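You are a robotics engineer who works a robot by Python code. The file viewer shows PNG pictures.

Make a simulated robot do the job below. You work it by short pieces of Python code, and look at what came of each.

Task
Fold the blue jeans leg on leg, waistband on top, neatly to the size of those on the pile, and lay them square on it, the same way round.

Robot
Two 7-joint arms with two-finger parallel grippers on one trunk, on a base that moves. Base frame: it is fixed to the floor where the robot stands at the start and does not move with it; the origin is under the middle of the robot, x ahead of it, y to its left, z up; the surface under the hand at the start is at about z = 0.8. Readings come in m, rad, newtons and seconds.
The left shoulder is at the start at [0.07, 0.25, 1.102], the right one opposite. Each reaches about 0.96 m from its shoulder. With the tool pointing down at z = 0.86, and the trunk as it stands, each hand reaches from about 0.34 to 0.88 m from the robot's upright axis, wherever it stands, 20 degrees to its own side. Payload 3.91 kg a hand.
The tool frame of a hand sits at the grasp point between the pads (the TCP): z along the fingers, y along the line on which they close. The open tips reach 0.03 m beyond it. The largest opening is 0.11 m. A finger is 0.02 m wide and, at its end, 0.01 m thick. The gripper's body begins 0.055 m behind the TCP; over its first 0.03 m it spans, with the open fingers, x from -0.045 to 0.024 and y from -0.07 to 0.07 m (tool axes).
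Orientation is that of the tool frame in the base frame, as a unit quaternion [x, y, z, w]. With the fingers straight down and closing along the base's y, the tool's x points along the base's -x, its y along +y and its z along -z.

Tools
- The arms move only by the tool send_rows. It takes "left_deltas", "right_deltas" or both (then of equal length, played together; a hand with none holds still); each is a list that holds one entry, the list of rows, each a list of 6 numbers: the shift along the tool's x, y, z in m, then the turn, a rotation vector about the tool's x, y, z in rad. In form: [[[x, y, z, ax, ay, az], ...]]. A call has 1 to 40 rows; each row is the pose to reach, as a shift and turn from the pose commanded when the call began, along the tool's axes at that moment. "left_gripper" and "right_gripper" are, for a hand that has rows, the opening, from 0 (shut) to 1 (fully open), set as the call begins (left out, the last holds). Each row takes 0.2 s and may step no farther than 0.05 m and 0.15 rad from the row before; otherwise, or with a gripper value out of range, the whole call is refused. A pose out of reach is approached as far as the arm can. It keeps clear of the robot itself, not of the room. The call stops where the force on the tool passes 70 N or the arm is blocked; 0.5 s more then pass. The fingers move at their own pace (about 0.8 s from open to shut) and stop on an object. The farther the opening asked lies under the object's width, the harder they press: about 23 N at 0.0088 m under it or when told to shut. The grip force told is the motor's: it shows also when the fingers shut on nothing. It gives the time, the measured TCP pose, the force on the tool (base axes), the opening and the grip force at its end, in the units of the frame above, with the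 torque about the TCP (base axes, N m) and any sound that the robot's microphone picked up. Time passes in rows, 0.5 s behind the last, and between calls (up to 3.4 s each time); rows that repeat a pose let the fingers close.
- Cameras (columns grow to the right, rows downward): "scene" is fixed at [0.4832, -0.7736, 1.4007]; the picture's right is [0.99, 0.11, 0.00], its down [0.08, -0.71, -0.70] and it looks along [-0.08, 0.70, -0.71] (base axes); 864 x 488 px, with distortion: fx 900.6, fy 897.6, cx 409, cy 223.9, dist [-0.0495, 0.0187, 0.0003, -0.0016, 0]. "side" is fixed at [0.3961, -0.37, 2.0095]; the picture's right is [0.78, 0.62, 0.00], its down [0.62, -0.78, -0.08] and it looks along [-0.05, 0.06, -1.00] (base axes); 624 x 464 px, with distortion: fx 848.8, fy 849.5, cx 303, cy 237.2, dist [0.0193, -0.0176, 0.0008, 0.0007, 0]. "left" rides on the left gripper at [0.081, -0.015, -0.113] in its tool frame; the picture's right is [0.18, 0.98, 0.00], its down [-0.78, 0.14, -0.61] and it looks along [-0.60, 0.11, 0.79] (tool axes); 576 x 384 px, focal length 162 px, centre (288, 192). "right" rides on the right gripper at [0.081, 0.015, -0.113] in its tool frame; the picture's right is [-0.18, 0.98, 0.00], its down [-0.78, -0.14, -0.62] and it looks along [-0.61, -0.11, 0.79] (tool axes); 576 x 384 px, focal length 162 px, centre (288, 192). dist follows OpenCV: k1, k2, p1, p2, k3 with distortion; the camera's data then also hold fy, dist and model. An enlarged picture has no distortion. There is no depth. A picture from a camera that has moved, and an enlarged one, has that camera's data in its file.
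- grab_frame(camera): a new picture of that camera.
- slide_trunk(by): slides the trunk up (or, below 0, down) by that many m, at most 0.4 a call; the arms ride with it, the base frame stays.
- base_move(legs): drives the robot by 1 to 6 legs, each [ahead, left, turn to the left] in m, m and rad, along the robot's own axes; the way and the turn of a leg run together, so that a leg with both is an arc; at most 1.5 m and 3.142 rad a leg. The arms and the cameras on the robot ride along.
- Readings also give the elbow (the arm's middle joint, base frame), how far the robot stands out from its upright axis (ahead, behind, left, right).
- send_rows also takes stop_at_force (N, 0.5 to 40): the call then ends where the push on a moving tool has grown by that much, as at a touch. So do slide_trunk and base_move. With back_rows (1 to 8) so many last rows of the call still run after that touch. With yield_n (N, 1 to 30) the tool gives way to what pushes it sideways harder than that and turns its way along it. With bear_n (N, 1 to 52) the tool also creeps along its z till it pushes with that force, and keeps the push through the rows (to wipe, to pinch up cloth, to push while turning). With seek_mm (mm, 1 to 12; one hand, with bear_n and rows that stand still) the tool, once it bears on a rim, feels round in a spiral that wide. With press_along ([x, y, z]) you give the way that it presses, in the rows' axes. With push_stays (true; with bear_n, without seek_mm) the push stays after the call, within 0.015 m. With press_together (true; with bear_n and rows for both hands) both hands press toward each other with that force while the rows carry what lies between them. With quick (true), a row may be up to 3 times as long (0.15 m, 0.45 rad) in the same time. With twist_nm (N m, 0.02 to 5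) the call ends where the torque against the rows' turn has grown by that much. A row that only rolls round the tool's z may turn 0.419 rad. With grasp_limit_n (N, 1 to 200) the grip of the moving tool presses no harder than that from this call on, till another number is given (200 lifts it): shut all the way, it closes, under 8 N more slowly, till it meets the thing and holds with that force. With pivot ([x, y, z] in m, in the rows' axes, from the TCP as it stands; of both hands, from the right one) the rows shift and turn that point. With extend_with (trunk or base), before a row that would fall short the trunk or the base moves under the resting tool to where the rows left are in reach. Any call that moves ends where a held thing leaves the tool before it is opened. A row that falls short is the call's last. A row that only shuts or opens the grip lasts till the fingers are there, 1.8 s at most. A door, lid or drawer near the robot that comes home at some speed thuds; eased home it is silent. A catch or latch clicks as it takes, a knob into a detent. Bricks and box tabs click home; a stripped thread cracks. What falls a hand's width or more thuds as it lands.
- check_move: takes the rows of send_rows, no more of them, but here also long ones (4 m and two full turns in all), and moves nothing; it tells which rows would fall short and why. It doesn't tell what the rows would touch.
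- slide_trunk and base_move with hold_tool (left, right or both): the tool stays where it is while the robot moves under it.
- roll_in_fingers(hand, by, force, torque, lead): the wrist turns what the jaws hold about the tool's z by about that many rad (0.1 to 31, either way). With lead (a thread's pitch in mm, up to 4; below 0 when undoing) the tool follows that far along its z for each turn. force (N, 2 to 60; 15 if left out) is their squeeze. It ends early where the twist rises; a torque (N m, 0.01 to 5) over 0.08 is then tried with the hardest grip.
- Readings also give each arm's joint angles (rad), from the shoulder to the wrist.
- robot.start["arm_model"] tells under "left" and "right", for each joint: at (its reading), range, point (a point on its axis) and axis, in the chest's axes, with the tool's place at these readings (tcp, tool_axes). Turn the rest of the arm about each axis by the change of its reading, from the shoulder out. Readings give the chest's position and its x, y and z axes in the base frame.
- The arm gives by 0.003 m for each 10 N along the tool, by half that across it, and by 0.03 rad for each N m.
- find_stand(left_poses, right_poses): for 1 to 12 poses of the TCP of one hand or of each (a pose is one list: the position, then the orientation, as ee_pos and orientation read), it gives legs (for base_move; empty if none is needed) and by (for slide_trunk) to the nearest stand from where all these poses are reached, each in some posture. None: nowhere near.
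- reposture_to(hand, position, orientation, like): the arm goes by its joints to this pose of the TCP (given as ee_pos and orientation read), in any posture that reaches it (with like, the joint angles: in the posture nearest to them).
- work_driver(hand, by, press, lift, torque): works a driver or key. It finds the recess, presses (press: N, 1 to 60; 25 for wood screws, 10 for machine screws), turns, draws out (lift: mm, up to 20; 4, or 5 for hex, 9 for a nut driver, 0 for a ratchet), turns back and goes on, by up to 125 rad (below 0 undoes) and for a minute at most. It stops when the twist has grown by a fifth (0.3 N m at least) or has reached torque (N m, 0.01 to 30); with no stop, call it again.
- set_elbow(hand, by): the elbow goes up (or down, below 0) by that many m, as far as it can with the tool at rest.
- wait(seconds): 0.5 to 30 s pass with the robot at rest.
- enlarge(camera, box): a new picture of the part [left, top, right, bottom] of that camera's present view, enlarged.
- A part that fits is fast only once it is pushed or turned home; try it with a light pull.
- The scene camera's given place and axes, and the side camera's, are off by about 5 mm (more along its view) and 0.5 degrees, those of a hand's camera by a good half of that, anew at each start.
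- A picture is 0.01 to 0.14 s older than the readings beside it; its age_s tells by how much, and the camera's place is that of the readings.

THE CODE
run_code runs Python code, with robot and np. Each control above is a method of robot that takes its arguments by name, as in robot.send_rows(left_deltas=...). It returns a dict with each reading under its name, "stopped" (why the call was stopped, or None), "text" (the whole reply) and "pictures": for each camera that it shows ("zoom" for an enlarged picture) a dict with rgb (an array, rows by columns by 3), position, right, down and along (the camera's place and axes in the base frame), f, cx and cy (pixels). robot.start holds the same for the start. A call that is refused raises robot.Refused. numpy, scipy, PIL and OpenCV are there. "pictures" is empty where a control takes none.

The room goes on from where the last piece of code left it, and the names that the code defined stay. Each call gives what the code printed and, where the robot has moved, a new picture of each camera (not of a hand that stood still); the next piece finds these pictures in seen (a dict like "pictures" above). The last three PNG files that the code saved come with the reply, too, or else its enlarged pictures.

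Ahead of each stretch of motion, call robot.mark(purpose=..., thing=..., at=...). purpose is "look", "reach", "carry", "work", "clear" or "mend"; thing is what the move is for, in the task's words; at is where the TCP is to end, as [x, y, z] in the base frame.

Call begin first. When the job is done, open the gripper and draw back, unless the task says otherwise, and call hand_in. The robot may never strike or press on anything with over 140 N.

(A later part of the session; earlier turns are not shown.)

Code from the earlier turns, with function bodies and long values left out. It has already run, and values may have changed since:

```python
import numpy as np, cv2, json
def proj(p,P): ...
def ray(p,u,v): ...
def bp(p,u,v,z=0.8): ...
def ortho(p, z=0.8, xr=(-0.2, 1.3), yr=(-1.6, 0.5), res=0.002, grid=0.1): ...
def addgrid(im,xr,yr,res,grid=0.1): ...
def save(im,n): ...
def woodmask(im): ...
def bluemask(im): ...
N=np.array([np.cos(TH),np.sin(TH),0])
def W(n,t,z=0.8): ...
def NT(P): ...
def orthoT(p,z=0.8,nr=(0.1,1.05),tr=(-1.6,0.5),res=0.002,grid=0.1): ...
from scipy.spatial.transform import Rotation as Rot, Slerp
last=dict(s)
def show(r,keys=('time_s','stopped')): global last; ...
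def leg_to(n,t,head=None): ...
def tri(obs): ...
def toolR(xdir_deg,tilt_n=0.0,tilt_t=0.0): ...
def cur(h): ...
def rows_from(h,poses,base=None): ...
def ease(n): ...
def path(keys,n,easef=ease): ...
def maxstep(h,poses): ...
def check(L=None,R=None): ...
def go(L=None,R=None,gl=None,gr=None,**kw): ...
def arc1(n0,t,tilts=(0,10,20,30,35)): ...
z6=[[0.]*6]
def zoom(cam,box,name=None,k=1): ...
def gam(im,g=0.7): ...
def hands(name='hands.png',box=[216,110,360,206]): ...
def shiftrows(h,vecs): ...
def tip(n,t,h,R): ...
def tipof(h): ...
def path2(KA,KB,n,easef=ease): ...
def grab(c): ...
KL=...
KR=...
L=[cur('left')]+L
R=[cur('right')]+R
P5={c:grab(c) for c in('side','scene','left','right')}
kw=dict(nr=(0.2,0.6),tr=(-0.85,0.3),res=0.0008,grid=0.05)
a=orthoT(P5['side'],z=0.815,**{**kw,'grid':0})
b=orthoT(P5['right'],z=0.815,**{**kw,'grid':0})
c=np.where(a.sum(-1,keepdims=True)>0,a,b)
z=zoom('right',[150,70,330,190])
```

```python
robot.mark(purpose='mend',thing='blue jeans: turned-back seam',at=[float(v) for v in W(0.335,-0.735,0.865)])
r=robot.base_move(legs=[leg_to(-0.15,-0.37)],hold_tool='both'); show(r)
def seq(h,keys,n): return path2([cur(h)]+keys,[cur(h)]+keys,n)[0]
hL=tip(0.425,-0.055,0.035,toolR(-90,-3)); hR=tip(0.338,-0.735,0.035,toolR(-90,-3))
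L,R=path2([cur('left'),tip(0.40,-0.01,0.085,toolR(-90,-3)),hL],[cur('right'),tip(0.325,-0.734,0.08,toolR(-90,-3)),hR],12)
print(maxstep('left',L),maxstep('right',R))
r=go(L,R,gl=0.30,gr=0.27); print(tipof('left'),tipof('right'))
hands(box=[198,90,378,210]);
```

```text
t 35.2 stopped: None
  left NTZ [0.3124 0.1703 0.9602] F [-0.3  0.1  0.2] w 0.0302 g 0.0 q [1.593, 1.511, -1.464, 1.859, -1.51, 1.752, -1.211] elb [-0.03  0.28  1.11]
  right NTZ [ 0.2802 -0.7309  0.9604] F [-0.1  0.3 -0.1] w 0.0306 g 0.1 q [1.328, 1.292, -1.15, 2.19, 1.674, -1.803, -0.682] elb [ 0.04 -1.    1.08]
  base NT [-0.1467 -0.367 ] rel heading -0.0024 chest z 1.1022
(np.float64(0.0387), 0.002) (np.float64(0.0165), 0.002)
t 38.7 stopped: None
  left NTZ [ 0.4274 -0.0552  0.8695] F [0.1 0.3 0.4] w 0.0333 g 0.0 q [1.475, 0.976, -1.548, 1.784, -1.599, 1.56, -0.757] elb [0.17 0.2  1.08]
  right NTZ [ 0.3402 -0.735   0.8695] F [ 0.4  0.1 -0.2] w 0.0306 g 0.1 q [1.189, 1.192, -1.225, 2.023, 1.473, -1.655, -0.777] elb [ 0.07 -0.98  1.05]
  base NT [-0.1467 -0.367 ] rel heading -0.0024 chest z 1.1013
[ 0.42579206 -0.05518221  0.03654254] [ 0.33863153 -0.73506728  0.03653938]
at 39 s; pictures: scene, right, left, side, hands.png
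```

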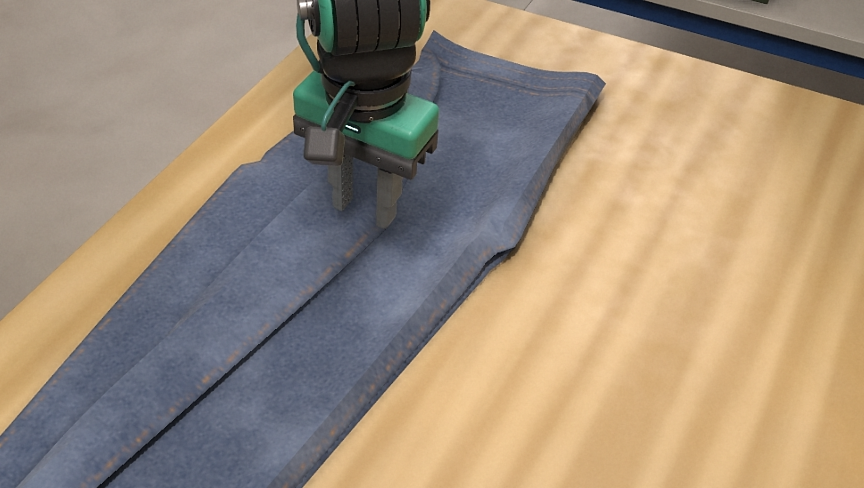

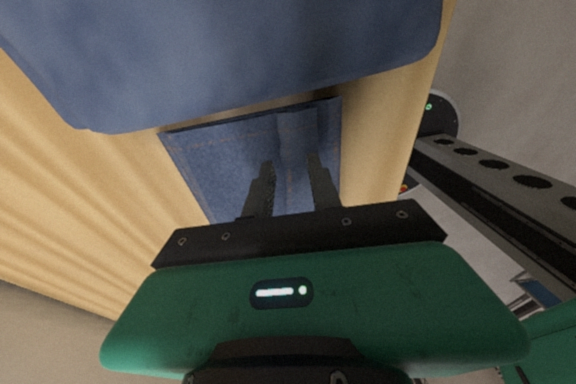

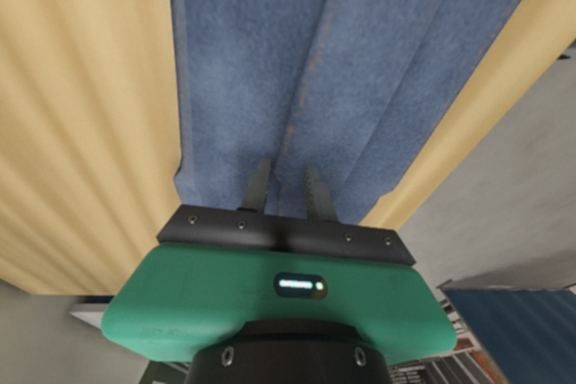

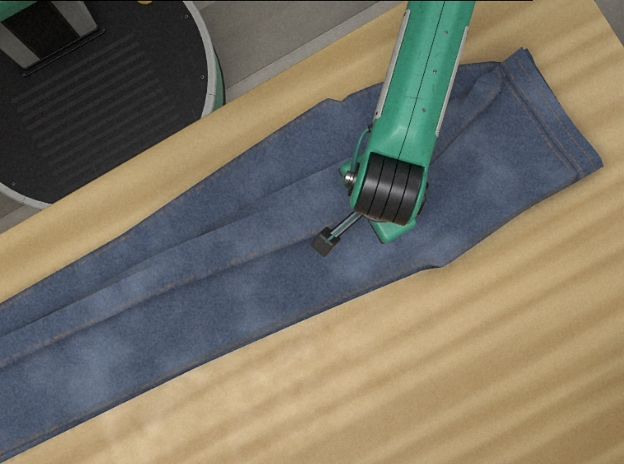

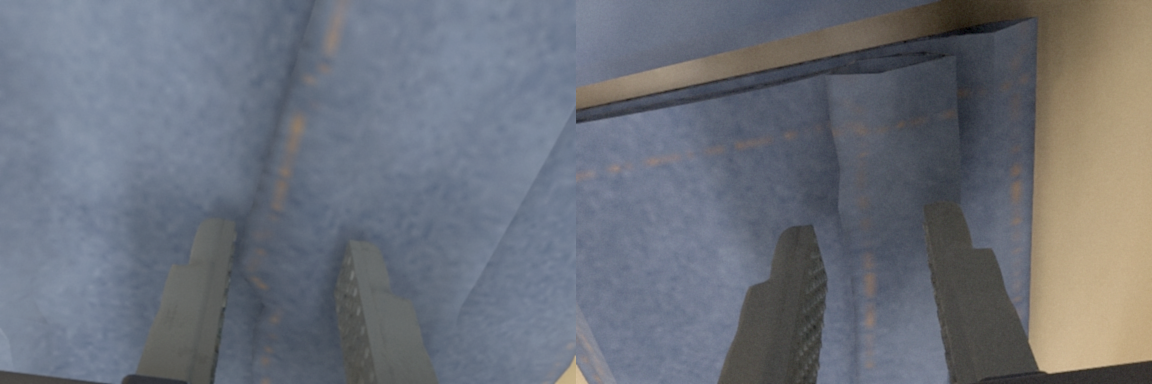

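```python
zl=zoom('left',[198,80,378,200]); zr=zoom('right',[198,80,378,200])
a=orthoT(zl,z=0.813,nr=(0.27,0.5),tr=(-0.14,0.02),res=0.0003,grid=0.02)
b=orthoT(zr,z=0.813,nr=(0.25,0.48),tr=(-0.81,-0.65),res=0.0003,grid=0.02)
save(gam(np.hstack([a,b[:a.shape[0]]])),'o.png')
zoom('scene',[290,150,450,290],'z1.png');
```

```text
at 39 s; pictures: o.png, z1.png
```

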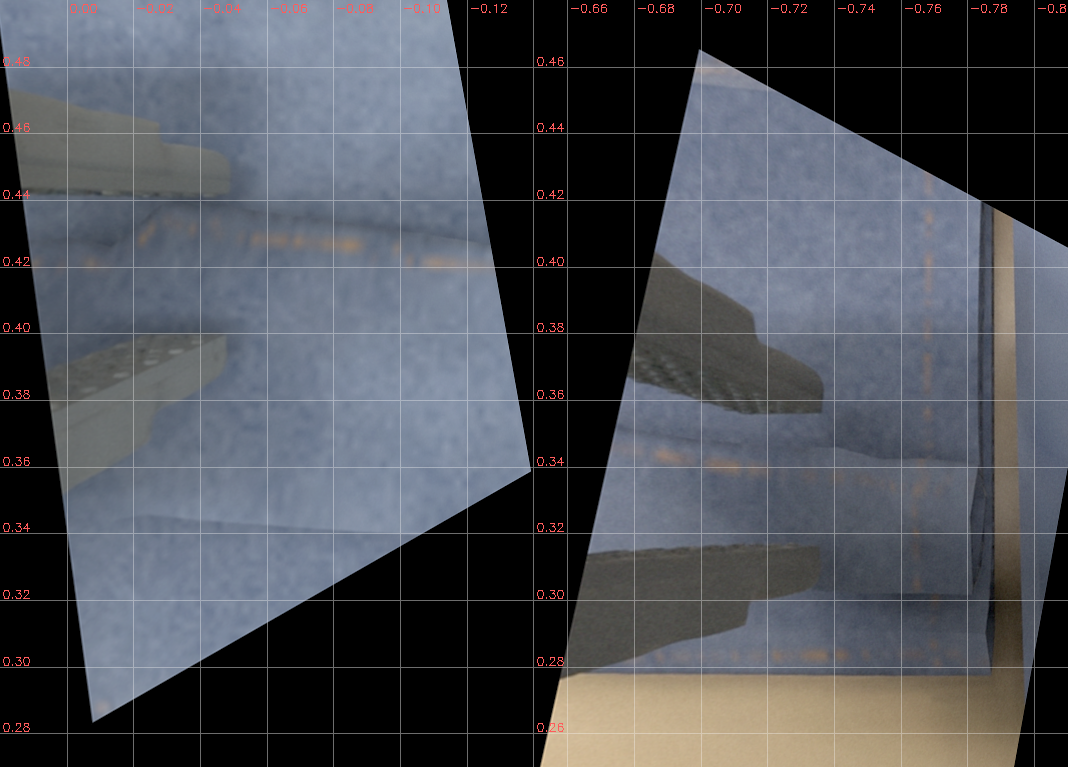

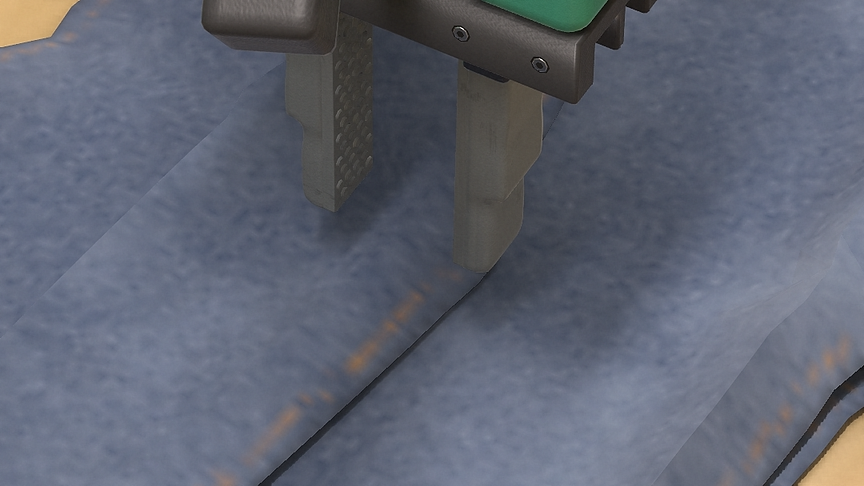

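```python
L=seq('left',[tip(0.425,-0.055,0.014,toolR(-90,-3))],3); R=seq('right',[tip(0.336,-0.735,0.014,toolR(-90,-3))],3)
r=go(L,R)
r=robot.send_rows(left_deltas=[z6*6],right_deltas=[z6*6],bear_n=3); show(r); print(tipof('left'),tipof('right'))
hands(); zoom('scene',[290,170,450,310],'z1.png');
```

```text
t 39.7 stopped: None
  left NTZ [ 0.4262 -0.0551  0.847 ] F [-0.1  0.1  0.2] w 0.0333 g 0.1 q [1.44, 0.974, -1.559, 1.778, -1.627, 1.525, -0.757] elb [0.17 0.2  1.07]
  right NTZ [ 0.3377 -0.7355  0.8471] F [-0.2  0.3  0.2] w 0.0307 g 0.0 q [1.147, 1.196, -1.241, 2.016, 1.447, -1.611, -0.777] elb [ 0.07 -0.98  1.04]
  base NT [-0.1467 -0.367 ] rel heading -0.0024 chest z 1.1013
t 41.5 stopped: None
  left NTZ [ 0.4258 -0.0555  0.841 ] F [0.  0.5 1.4] w 0.0333 g 0.1 q [1.429, 0.972, -1.562, 1.778, -1.634, 1.517, -0.757] elb [0.17 0.2  1.07]
  right NTZ [ 0.3369 -0.7349  0.8412] F [-0.1  0.4  0.7] w 0.0297 g 0.1 q [1.136, 1.196, -1.244, 2.016, 1.438, -1.6, -0.777] elb [ 0.07 -0.98  1.04]
  base NT [-0.1467 -0.367 ] rel heading -0.0024 chest z 1.1013
[ 0.42419115 -0.05547728  0.00804254] [ 0.33522228 -0.73474874  0.00824926]
at 42 s; pictures: scene, right, left, side, hands.png, z1.png
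```

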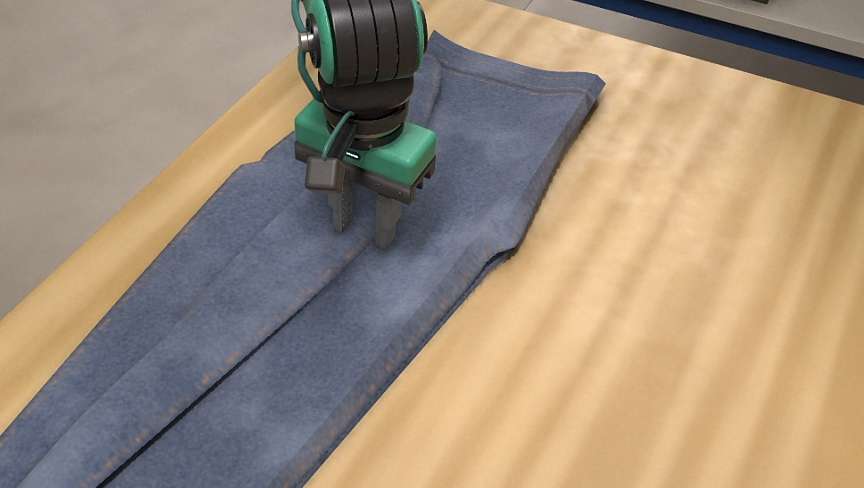

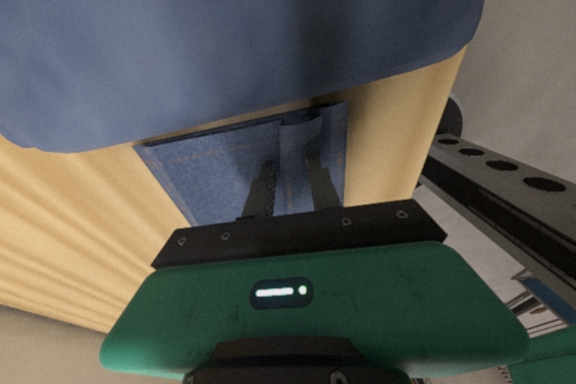

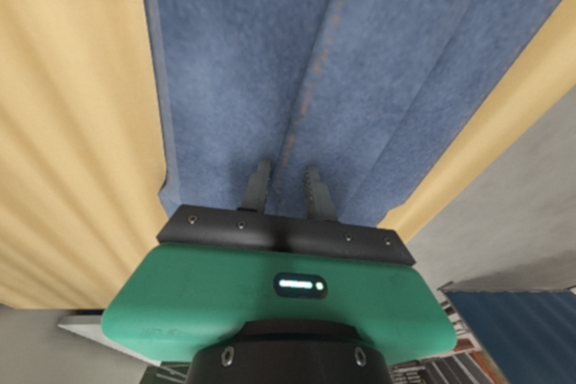

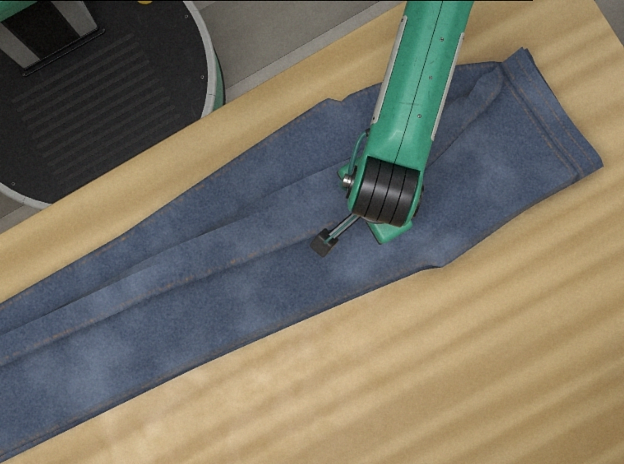

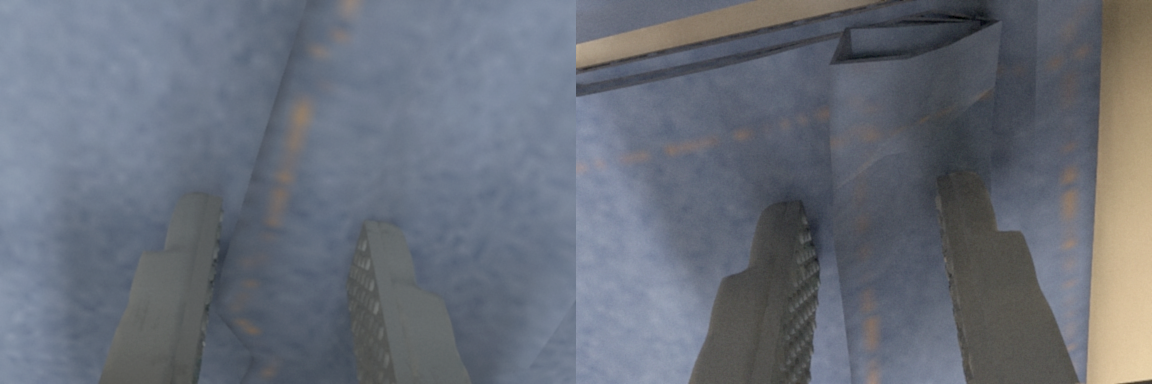

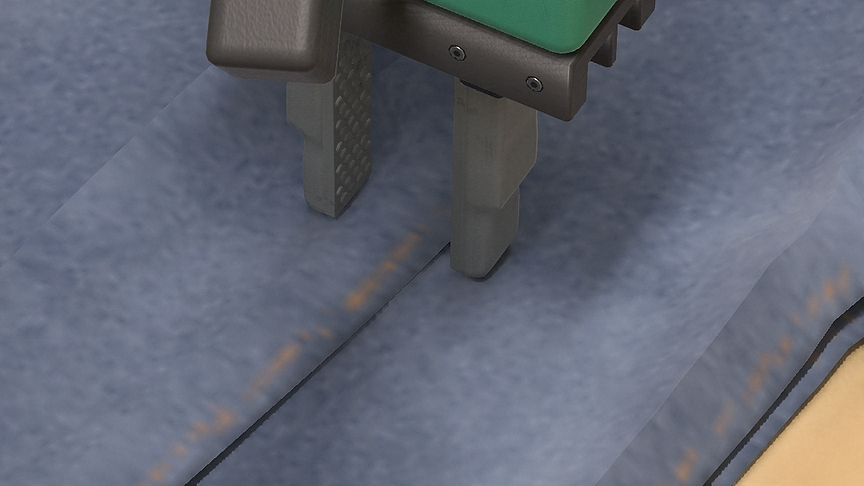

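```python
robot.mark(purpose='mend',thing='blue jeans: pinch the turned-back seam',at=[float(v) for v in W(0.325,-0.735,0.841)])
u=np.clip(np.arange(1,10)/7,0,1)
r=robot.send_rows(left_deltas=[shiftrows('left',[-N*0.0135*x for x in u])],right_deltas=[shiftrows('right',[-N*0.012*x for x in u])],left_gripper=0,right_gripper=0,bear_n=2,grasp_limit_n=7.5); show(r)
hands(); zoom('scene',[290,170,450,310],'z1.png');
```

```text
t 43.7 stopped: None
  left NTZ [ 0.4122 -0.0556  0.842 ] F [ 1.4 -0.6  3.5] w 0.0044 g 10.4 q [1.428, 0.997, -1.562, 1.826, -1.641, 1.517, -0.735] elb [0.16 0.21 1.07]
  right NTZ [ 0.3249 -0.7355  0.8408] F [ 0.2 -0.   4.6] w 0.0032 g 15.9 q [1.126, 1.218, -1.243, 2.053, 1.435, -1.592, -0.763] elb [ 0.06 -0.99  1.04]
  base NT [-0.1466 -0.367 ] rel heading -0.0024 chest z 1.1014
at 44 s; pictures: scene, right, left, side, hands.png, z1.png
```

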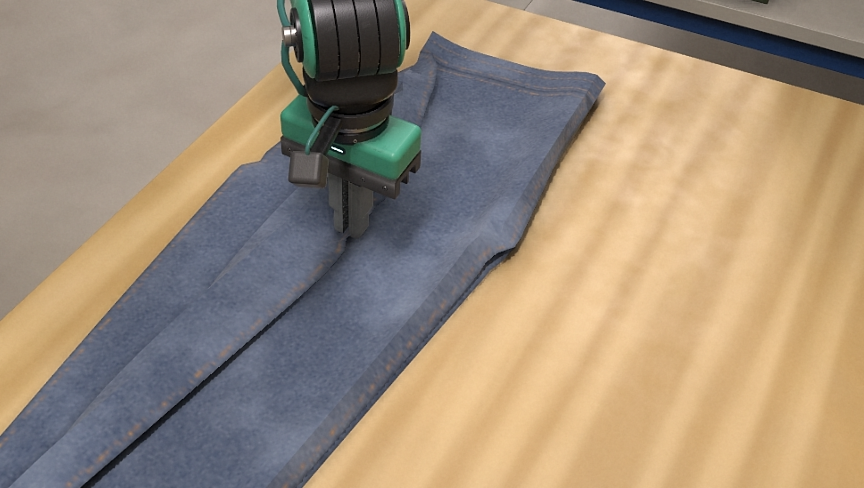

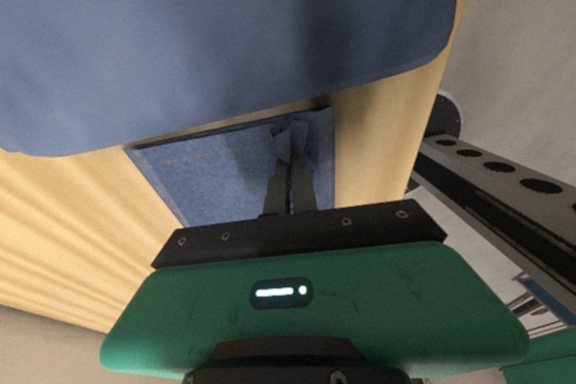

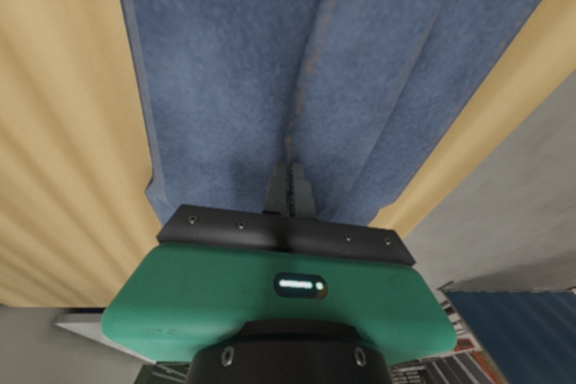

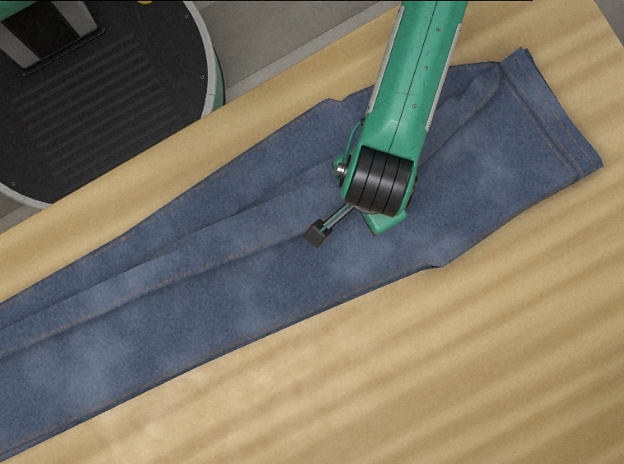

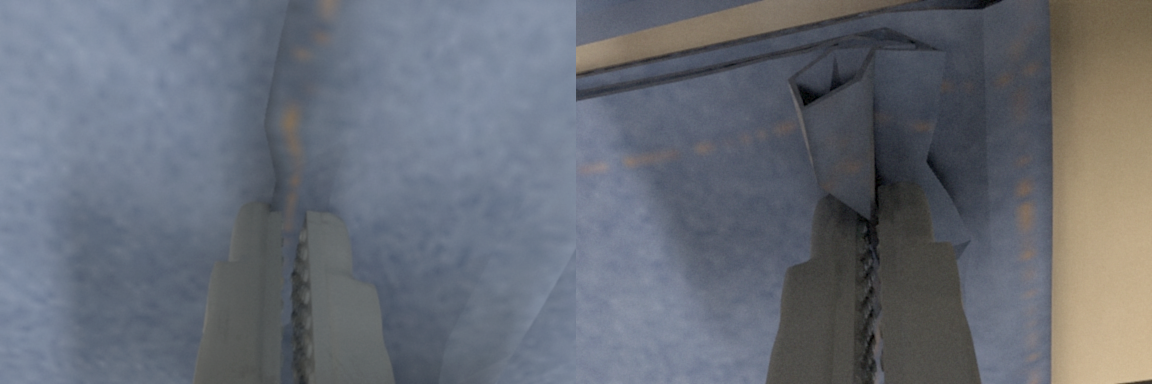

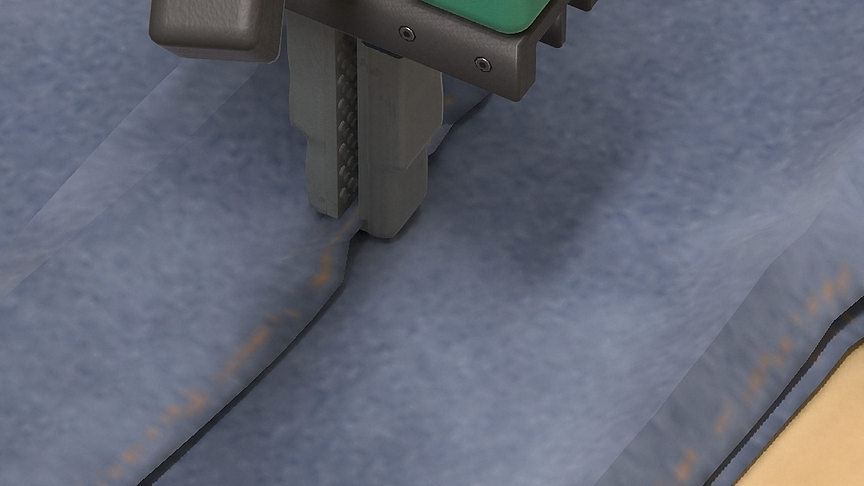

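```python
KL=[cur('left'),tip(0.395,-0.055,0.04,toolR(-90,0)),tip(0.345,-0.055,0.062,toolR(-90,8))]
KR=[cur('right'),tip(0.320,-0.736,0.022,toolR(-90,0)),tip(0.308,-0.737,0.028,toolR(-90,8))]
L,R=path2(KL,KR,8); L=[cur('left')]+L; R=[cur('right')]+R
robot.mark(purpose='mend',thing='blue jeans: turn the seam out flat',at=[float(v) for v in W(0.285,-0.737,0.845)])
r=go(L,R,gl=0,gr=0,grasp_limit_n=200); print(tipof('left'),tipof('right'))
hands(); zoom('scene',[200,100,460,330],'z1.png');
```

```text
t 45.8 stopped: None
  left NTZ [ 0.3407 -0.0543  0.8935] F [-0.6  0.2  0. ] w 0.0021 g 22.9 q [1.464, 1.19, -1.503, 2.176, -1.737, 1.491, -0.576] elb [0.09 0.24 1.08]
  right NTZ [ 0.3041 -0.7362  0.8595] F [ 0.3  1.1 -0.1] w 0.0027 g 13.9 q [1.103, 1.34, -1.215, 2.224, 1.321, -1.459, -0.707] elb [ 0.02 -1.    1.06]
  base NT [-0.1466 -0.367 ] rel heading -0.0024 chest z 1.1013
[ 0.3447737  -0.05435087  0.06078155] [ 0.30826958 -0.73615062  0.02679101]
at 46 s; pictures: scene, right, left, side, hands.png, z1.png
```

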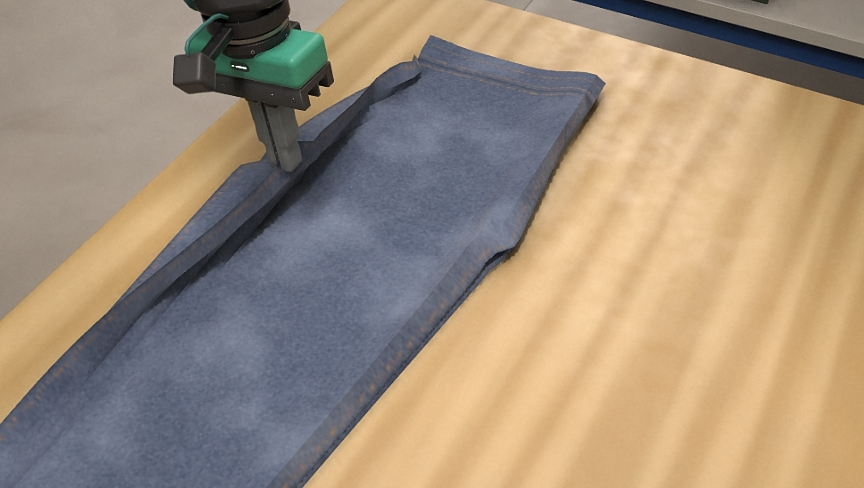

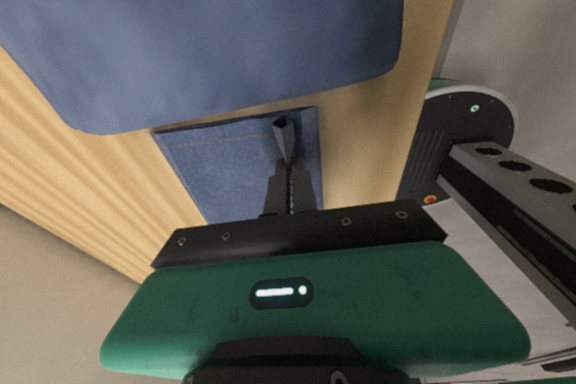

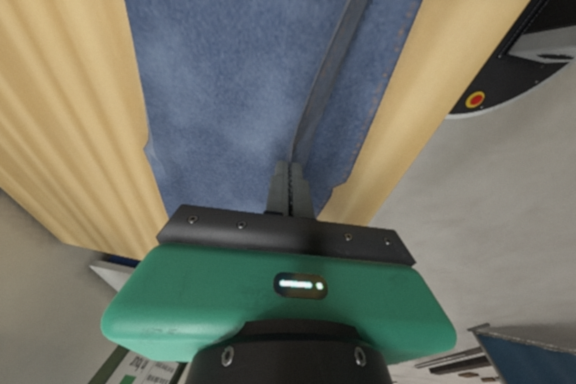

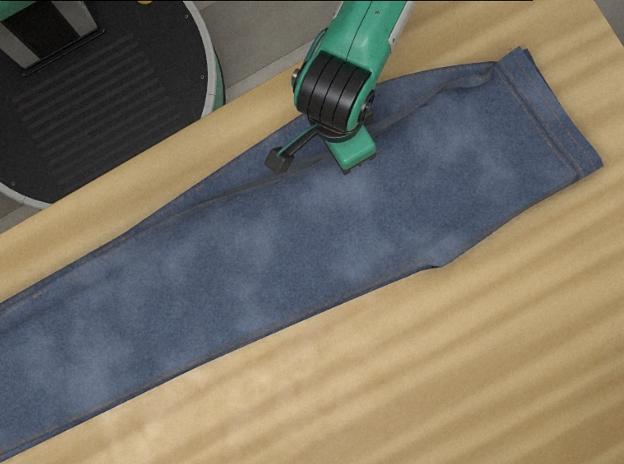

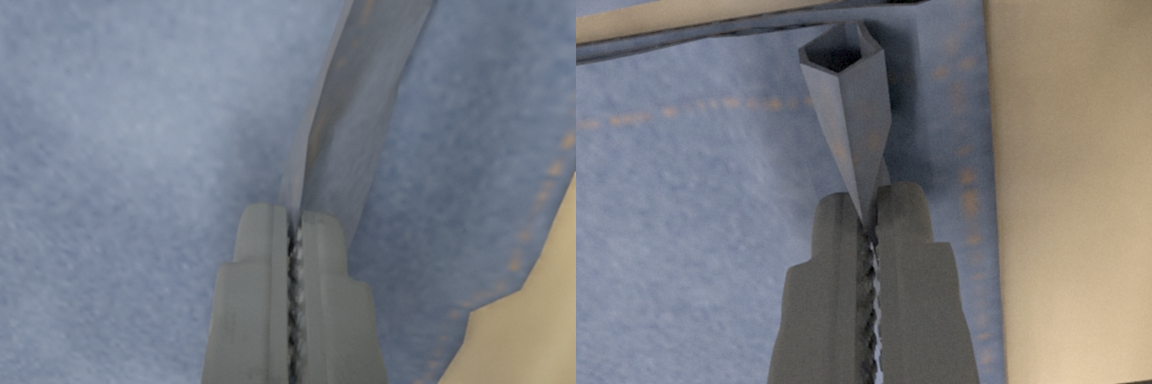

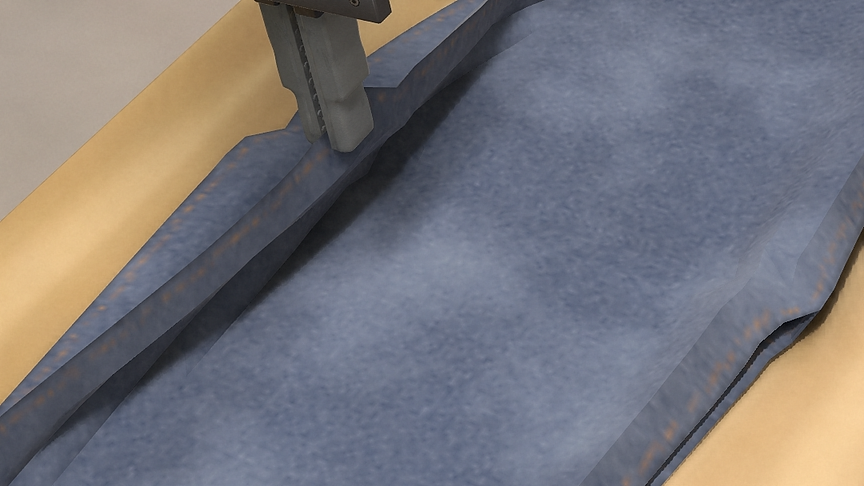

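```python
KL=[cur('left'),tip(0.30,-0.055,0.05,toolR(-90,17)),tip(0.272,-0.055,0.018,toolR(-90,24))]
KR=[cur('right'),tip(0.297,-0.737,0.024,toolR(-90,17)),tip(0.288,-0.737,0.016,toolR(-90,24))]
L,R=path2(KL,KR,8)
c=check(L,R)
if 'every row' in c['text']:
    r=go(L,R); print(tipof('left'),tipof('right'))
    hands(); zoom('scene',[150,30,480,330],'z1.png');
```

```text
every row is in reach
t 48.2 stopped: None
  left NTZ [ 0.2616 -0.0554  0.8473] F [ 0.9  0.5 -0.1] w 0.0021 g 23.5 q [1.283, 1.389, -1.583, 2.513, -2.238, 1.283, -0.332] elb [0.02 0.27 1.07]
  right NTZ [ 0.2757 -0.7372  0.8461] F [ 1.1  1.1 -0.1] w 0.0027 g 14.3 q [0.986, 1.501, -1.258, 2.417, 0.983, -1.182, -0.559] elb [-0.04 -1.02  1.08]
  base NT [-0.1466 -0.367 ] rel heading -0.0024 chest z 1.1013
[ 0.27371506 -0.05542197  0.01686218] [ 0.28774021 -0.73720168  0.01564132]
at 48 s; pictures: scene, right, left, side, hands.png, z1.png
```

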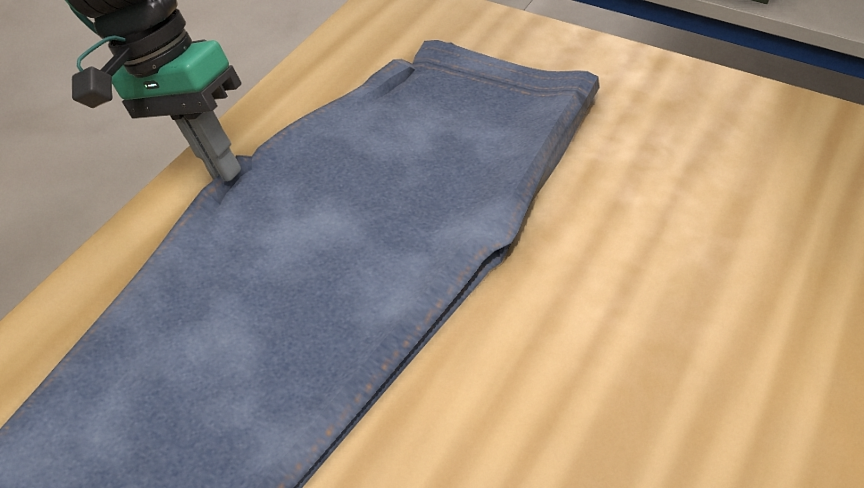

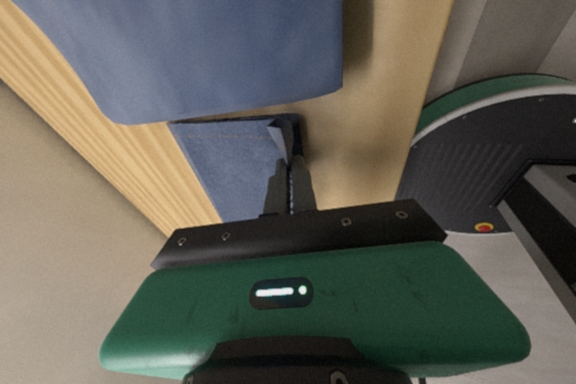

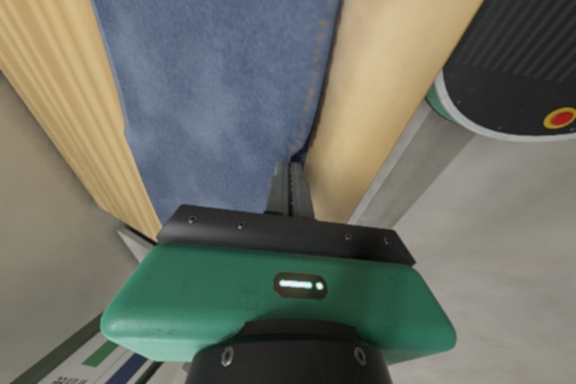

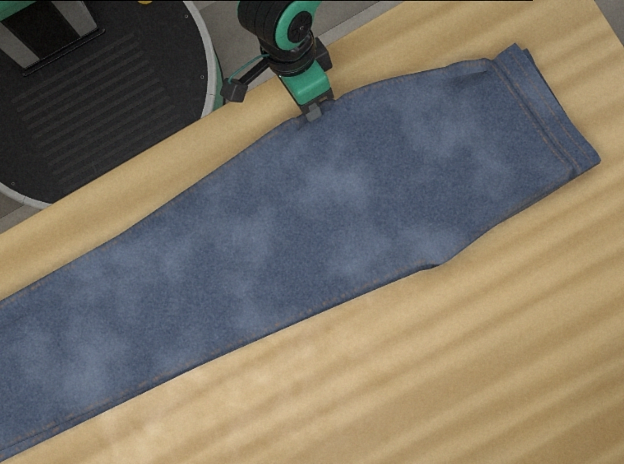

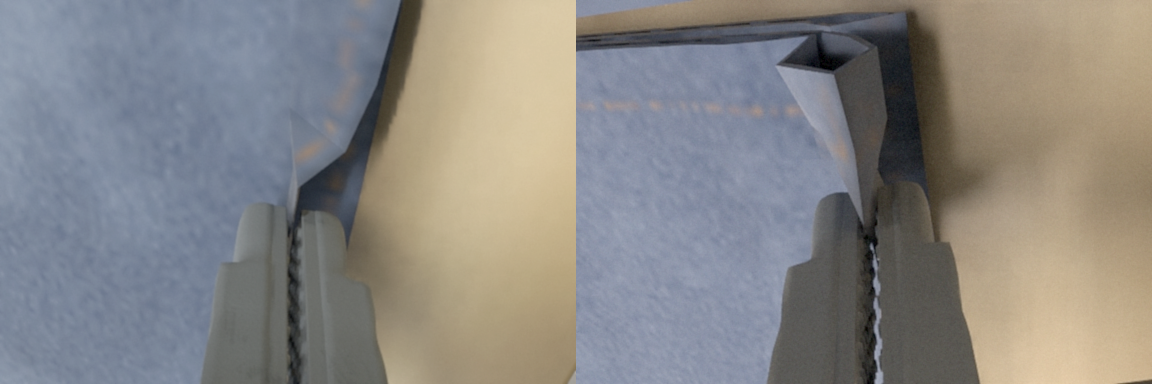

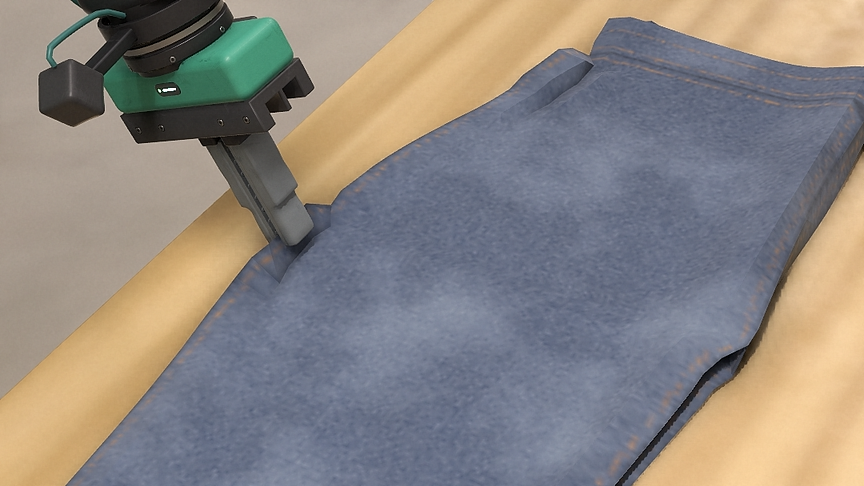

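```python
KL=[cur('left'),tip(0.255,-0.055,0.016,toolR(-90,14)),tip(0.235,-0.055,0.022,toolR(-90,5)),tip(0.25,-0.06,0.09,toolR(-90,0))]
KR=[cur('right'),tip(0.268,-0.737,0.012,toolR(-90,14)),tip(0.245,-0.737,0.013,toolR(-90,5)),tip(0.255,-0.73,0.09,toolR(-90,0))]
L,R=path2(KL,KR,11); L=[cur('left')]+L; R=[cur('right')]+R
print(maxstep('left',L),maxstep('right',R))
c=check(L,R)
if 'every row' in c['text']:
    robot.mark(purpose='clear',thing='blue jeans',at=[float(v) for v in KR[-1][0]])
    r=go(L,R,gl=0.2,gr=0.2); print(tipof('left'),tipof('right'))
    z=zoom('right',[150,70,330,190]); save(gam(cv2.resize(z['rgb'],None,fx=2,fy=2,interpolation=cv2.INTER_CUBIC)),'z2.png'); zoom('scene',[150,30,480,330],'z1.png');
```

```text
(np.float64(0.0207), 0.089) (np.float64(0.0236), 0.089)
every row is in reach
t 51.3 stopped: None
  left NTZ [ 0.2483 -0.0602  0.9237] F [-0.1  0.1  0.1] w 0.0221 g 0.1 q [1.501, 1.285, -1.452, 2.377, -1.557, 1.621, -0.475] elb [0.06 0.26 1.1 ]
  right NTZ [ 0.2546 -0.7305  0.9227] F [0.  0.5 0.2] w 0.0218 g 0.1 q [1.169, 1.377, -1.098, 2.306, 1.566, -1.674, -0.667] elb [ 0.01 -1.01  1.07]
  base NT [-0.1467 -0.367 ] rel heading -0.0024 chest z 1.1026
[ 0.24850381 -0.06001355  0.09070102] [ 0.2547138  -0.73038982  0.08970024]
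at 51 s; pictures: scene, right, left, side, z2.png, z1.png
```

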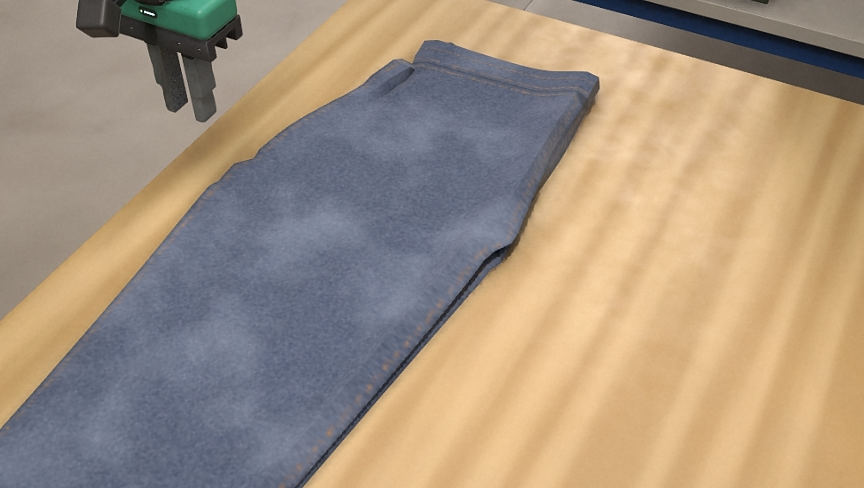

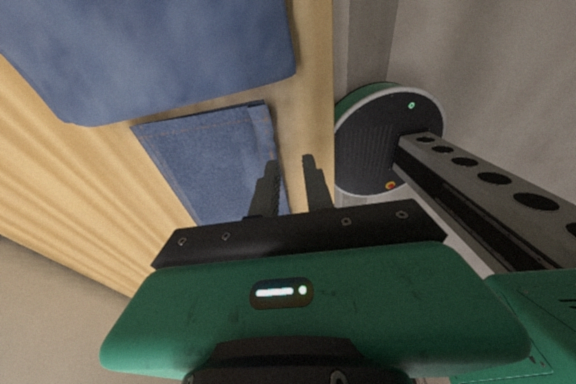

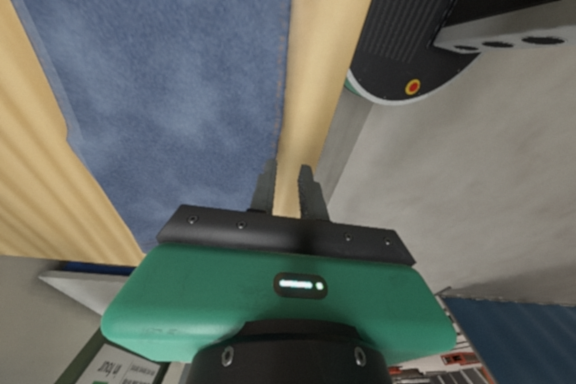

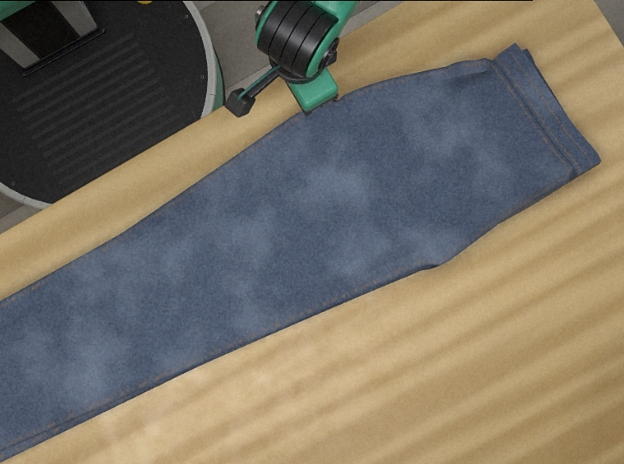

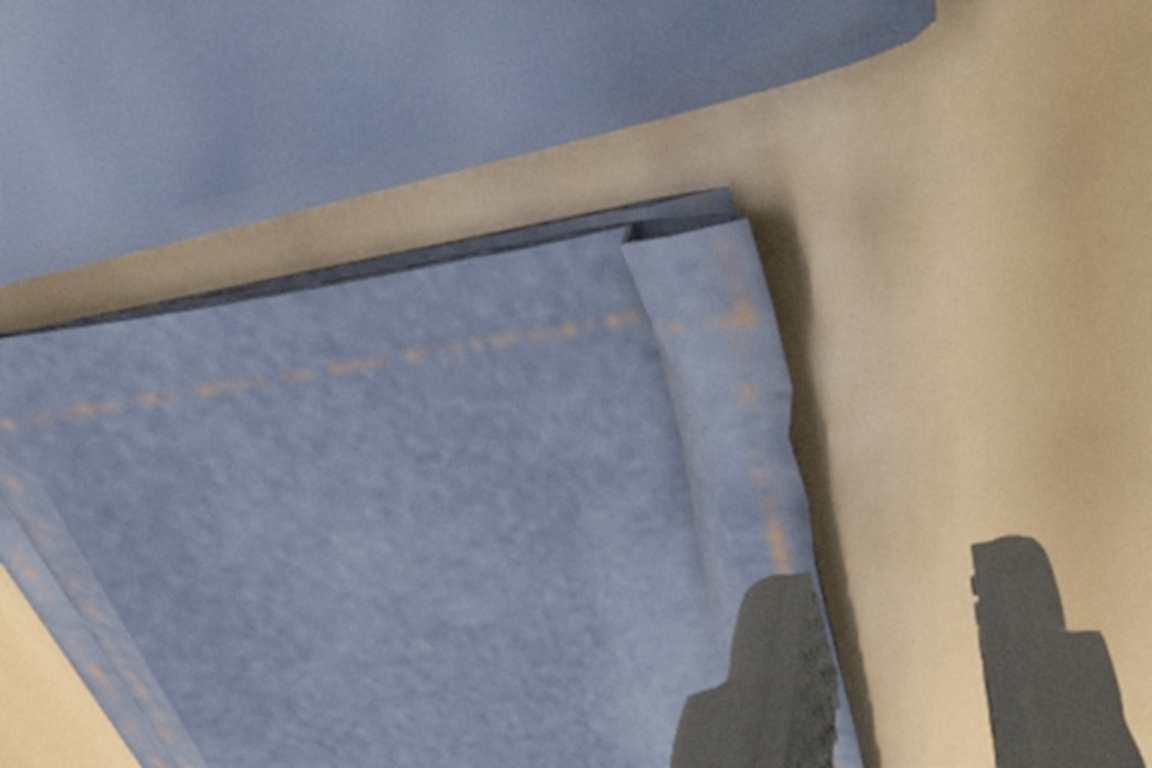

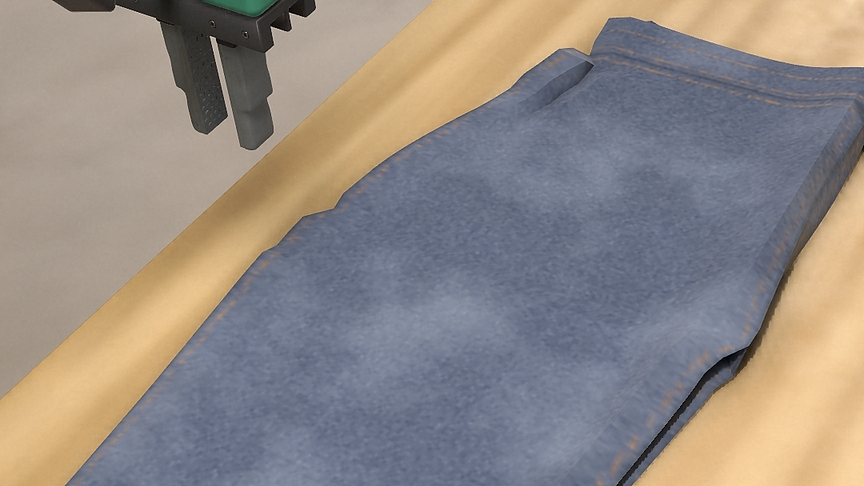

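```python
P6={c:grab(c) for c in('side','scene','left','right')}
kw=dict(nr=(0.2,0.6),tr=(-0.85,0.3),res=0.0008,grid=0.05)
a=orthoT(P6['side'],z=0.812,**{**kw,'grid':0}); b=orthoT(P6['right'],z=0.812,**{**kw,'grid':0})
c=np.where(a.sum(-1,keepdims=True)>0,a,b)
save(gam(addgrid(c,kw['nr'],kw['tr'],kw['res'],0.05)),'o.png')
def TR(xdir,lean_n=0,tilt_t=0):
    # lean about t first, then tilt about n
    return Rot.from_rotvec(N*np.radians(tilt_t))*toolR(xdir,lean_n,0)
def emu(K,bn,bt):
    x,y,a=last['robot x, y, heading']; d=np.array([x,y,0])-W(bn,bt,0); return [(p+d,R) for p,R in K]
def fold2(nL,nR,lean):
    pts=[(-0.755,0.06,0),(-0.755,0.0,0),(-0.70,0.12,-3),(-0.58,0.235,-8),(-0.47,0.27,-12),(-0.36,0.235,-16),(-0.25,0.13,-20),(-0.19,0.02,-25)]
    return [tip(nL,t,h,TR(0,-lean,a)) for t,h,a in pts],[tip(nR,t,h,TR(180,lean,a)) for t,h,a in pts]
for bn,bt in((-0.05,-0.5),(-0.10,-0.5),(-0.10,-0.45),(-0.15,-0.5)):
  for lean in (5,12):
    KL,KR=fold2(0.435,0.305,lean); print(bn,bt,lean,end=': '); check(emu(KL,bn,bt),emu(KR,bn,bt))
```

```text
-0.05 -0.5 5: right hand would fall short: row 1, 2, 3, 4, 7, 8 (row 1: joint 4 at its end (1 is at the shoulder); short by 0.016 m and 0.209 rad; no clear posture reaches the last pose from here; it does with the base 0.0 m ahead and 0.2 to the left; with extend_with the robot looks for a place from which the rows are in reach)
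-0.05 -0.5 12: right hand would fall short: row 1, 2, 3, 4, 7, 8 (row 1: joint 4 at its end (1 is at the shoulder); short by 0.045 m and 0.559 rad; no clear posture reaches the last pose from here; it does with the base 0.0 m ahead and 0.2 to the left; with extend_with the robot looks for a place from which the rows are in reach)
-0.1 -0.5 5: right hand would fall short: row 7, 8 (row 7: joint 2 at its end (1 is at the shoulder); short by 0.04 m and 0.017 rad; no clear posture reaches the last pose from here; it does with the base -0.141 m ahead and 0.141 to the left; with extend_with the robot looks for a place from which the rows are in reach)
-0.1 -0.5 12: right hand would fall short: row 7, 8 (row 7: joint 2 at its end (1 is at the shoulder); short by 0.047 m and 0.017 rad; no clear posture reaches the last pose from here; it does with the base 0.0 m ahead and 0.2 to the left; with extend_with the robot looks for a place from which the rows are in reach)
-0.1 -0.45 5: left hand would fall short: row 1, 2, 3 (row 1: joint 2 at its end (1 is at the shoulder); short by 0.024 m and 0.052 rad; another posture of the arm reaches the last pose; with extend_with the robot looks for a place from which the rows are in reach)
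right hand would fall short: row 8 (row 8: joint 2 at its end (1 is at the shoulder); short by 0.099 m and 0.087 rad; no clear posture reaches the last pose from here; it does with the base 0.0 m ahead and 0.1 to the left and the trunk moved by 0.15; with extend_with the robot looks for a place from which the rows are in reach)
-0.1 -0.45 12: left hand would fall short: row 1, 2, 3 (row 1: joint 2 at its end (1 is at the shoulder); short by 0.034 m and 0.087 rad; another posture of the arm reaches the last pose; with extend_with the robot looks for a place from which the rows are in reach)
right hand would fall short: row 8 (row 8: joint 2, 6 at its end (1 is at the shoulder); short by 0.103 m and 0.087 rad; no clear posture reaches the last pose from here; it does with the base 0.0 m ahead and 0.1 to the left and the trunk moved by 0.15; with extend_with the robot looks for a place from which the rows are in reach)
-0.15 -0.5 5: right hand would fall short: row 7, 8 (row 7: joint 2 at its end (1 is at the shoulder); short by 0.039 m and 0.017 rad; no clear posture reaches the last pose from here; it does with the base 0.141 m ahead and 0.141 to the left; with extend_with the robot looks for a place from which the rows are in reach)
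-0.15 -0.5 12: left hand would fall short: row 1, 2 (row 1: joint 2 at its end (1 is at the shoulder); short by 0.011 m and 0.035 rad; another posture of the arm reaches the last pose; with extend_with the robot looks for a place from which the rows are in reach)
right hand would fall short: row 7, 8 (row 7: joint 2 at its end (1 is at the shoulder); short by 0.037 m and 0.017 rad; no clear posture reaches the last pose from here; it does with the base 0.141 m ahead and 0.141 to the left; with extend_with the robot looks for a place from which the rows are in reach)
at 51 s; pictures: scene, side, o.png
```

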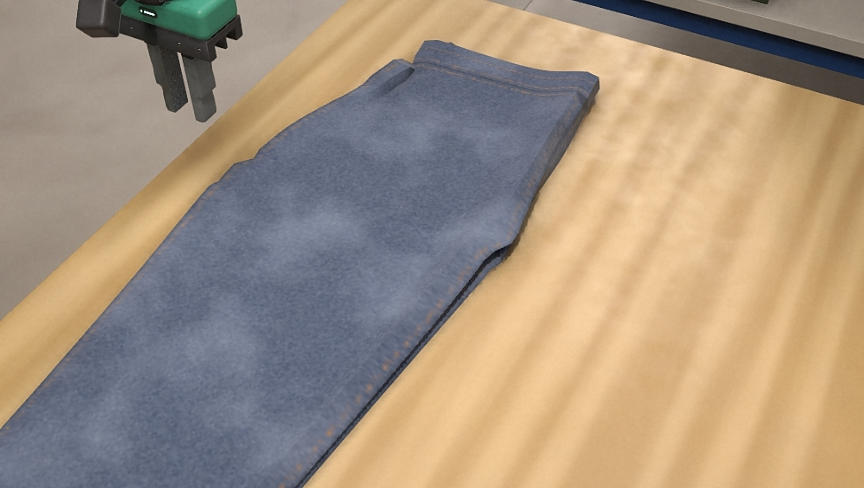

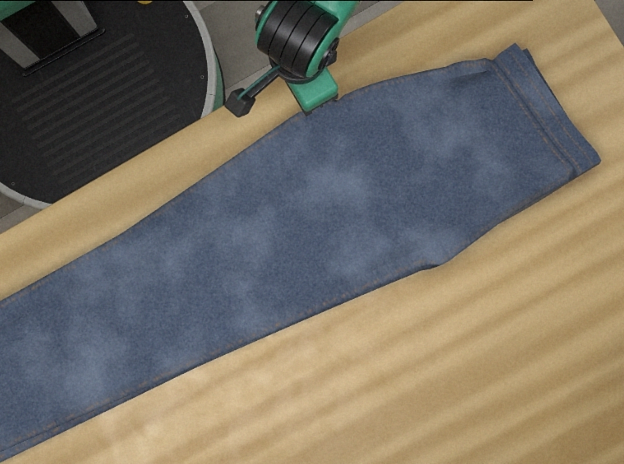

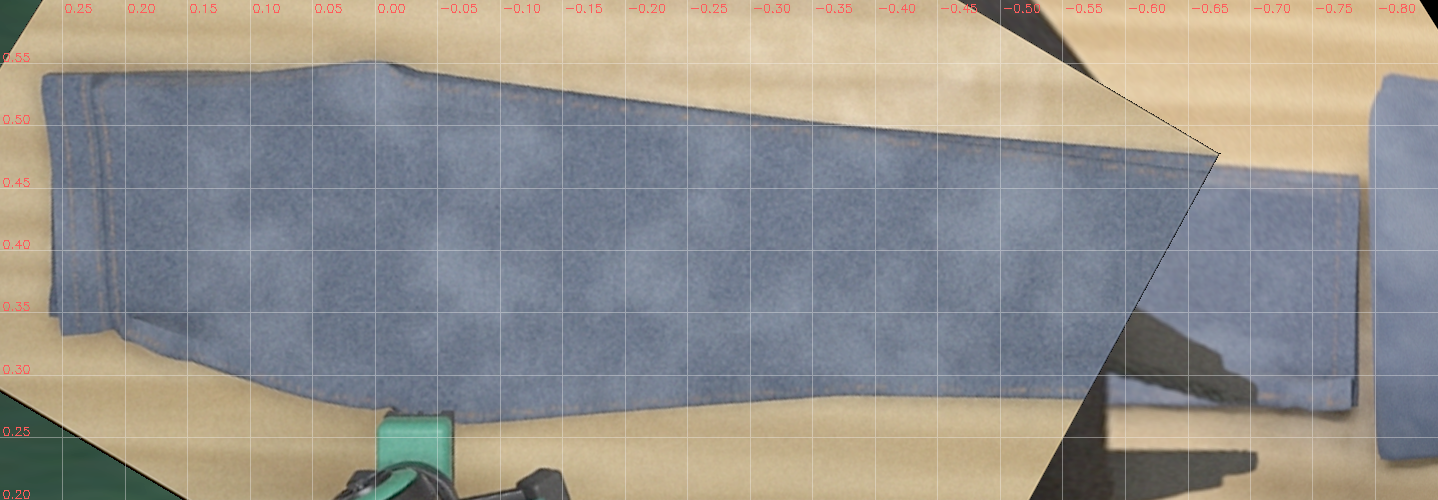

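```python
def f2(nL,nR,lean,db):
    pts=[(-0.755,0.06,0,0),(-0.755,0.0,0,0),(-0.63,0.16,-8,0),(-0.28,0.10,-16,db),(-0.19,0.02,-22,db),(-0.14,0.02,0,db)]
    return [tip(nL,t-d,h,TR(0,-lean,a)) for t,h,a,d in pts],[tip(nR,t-d,h,TR(180,lean,a)) for t,h,a,d in pts]
for bn,bt in((-0.15,-0.58),(-0.15,-0.62),(-0.10,-0.6)):
  for lean in (0,5,10):
    KL,KR=f2(0.435,0.305,lean,0.29); print(bn,bt,lean,end=': '); check(emu(KL,bn,bt),emu(KR,bn,bt))
```

```text
-0.15 -0.58 0: every row is in reach
-0.15 -0.58 5: every row is in reach
-0.15 -0.58 10: every row is in reach
-0.15 -0.62 0: every row is in reach
-0.15 -0.62 5: every row is in reach
-0.15 -0.62 10: every row is in reach
-0.1 -0.6 0: every row is in reach
-0.1 -0.6 5: every row is in reach
-0.1 -0.6 10: every row is in reach
at 51 s; pictures: scene, side
```

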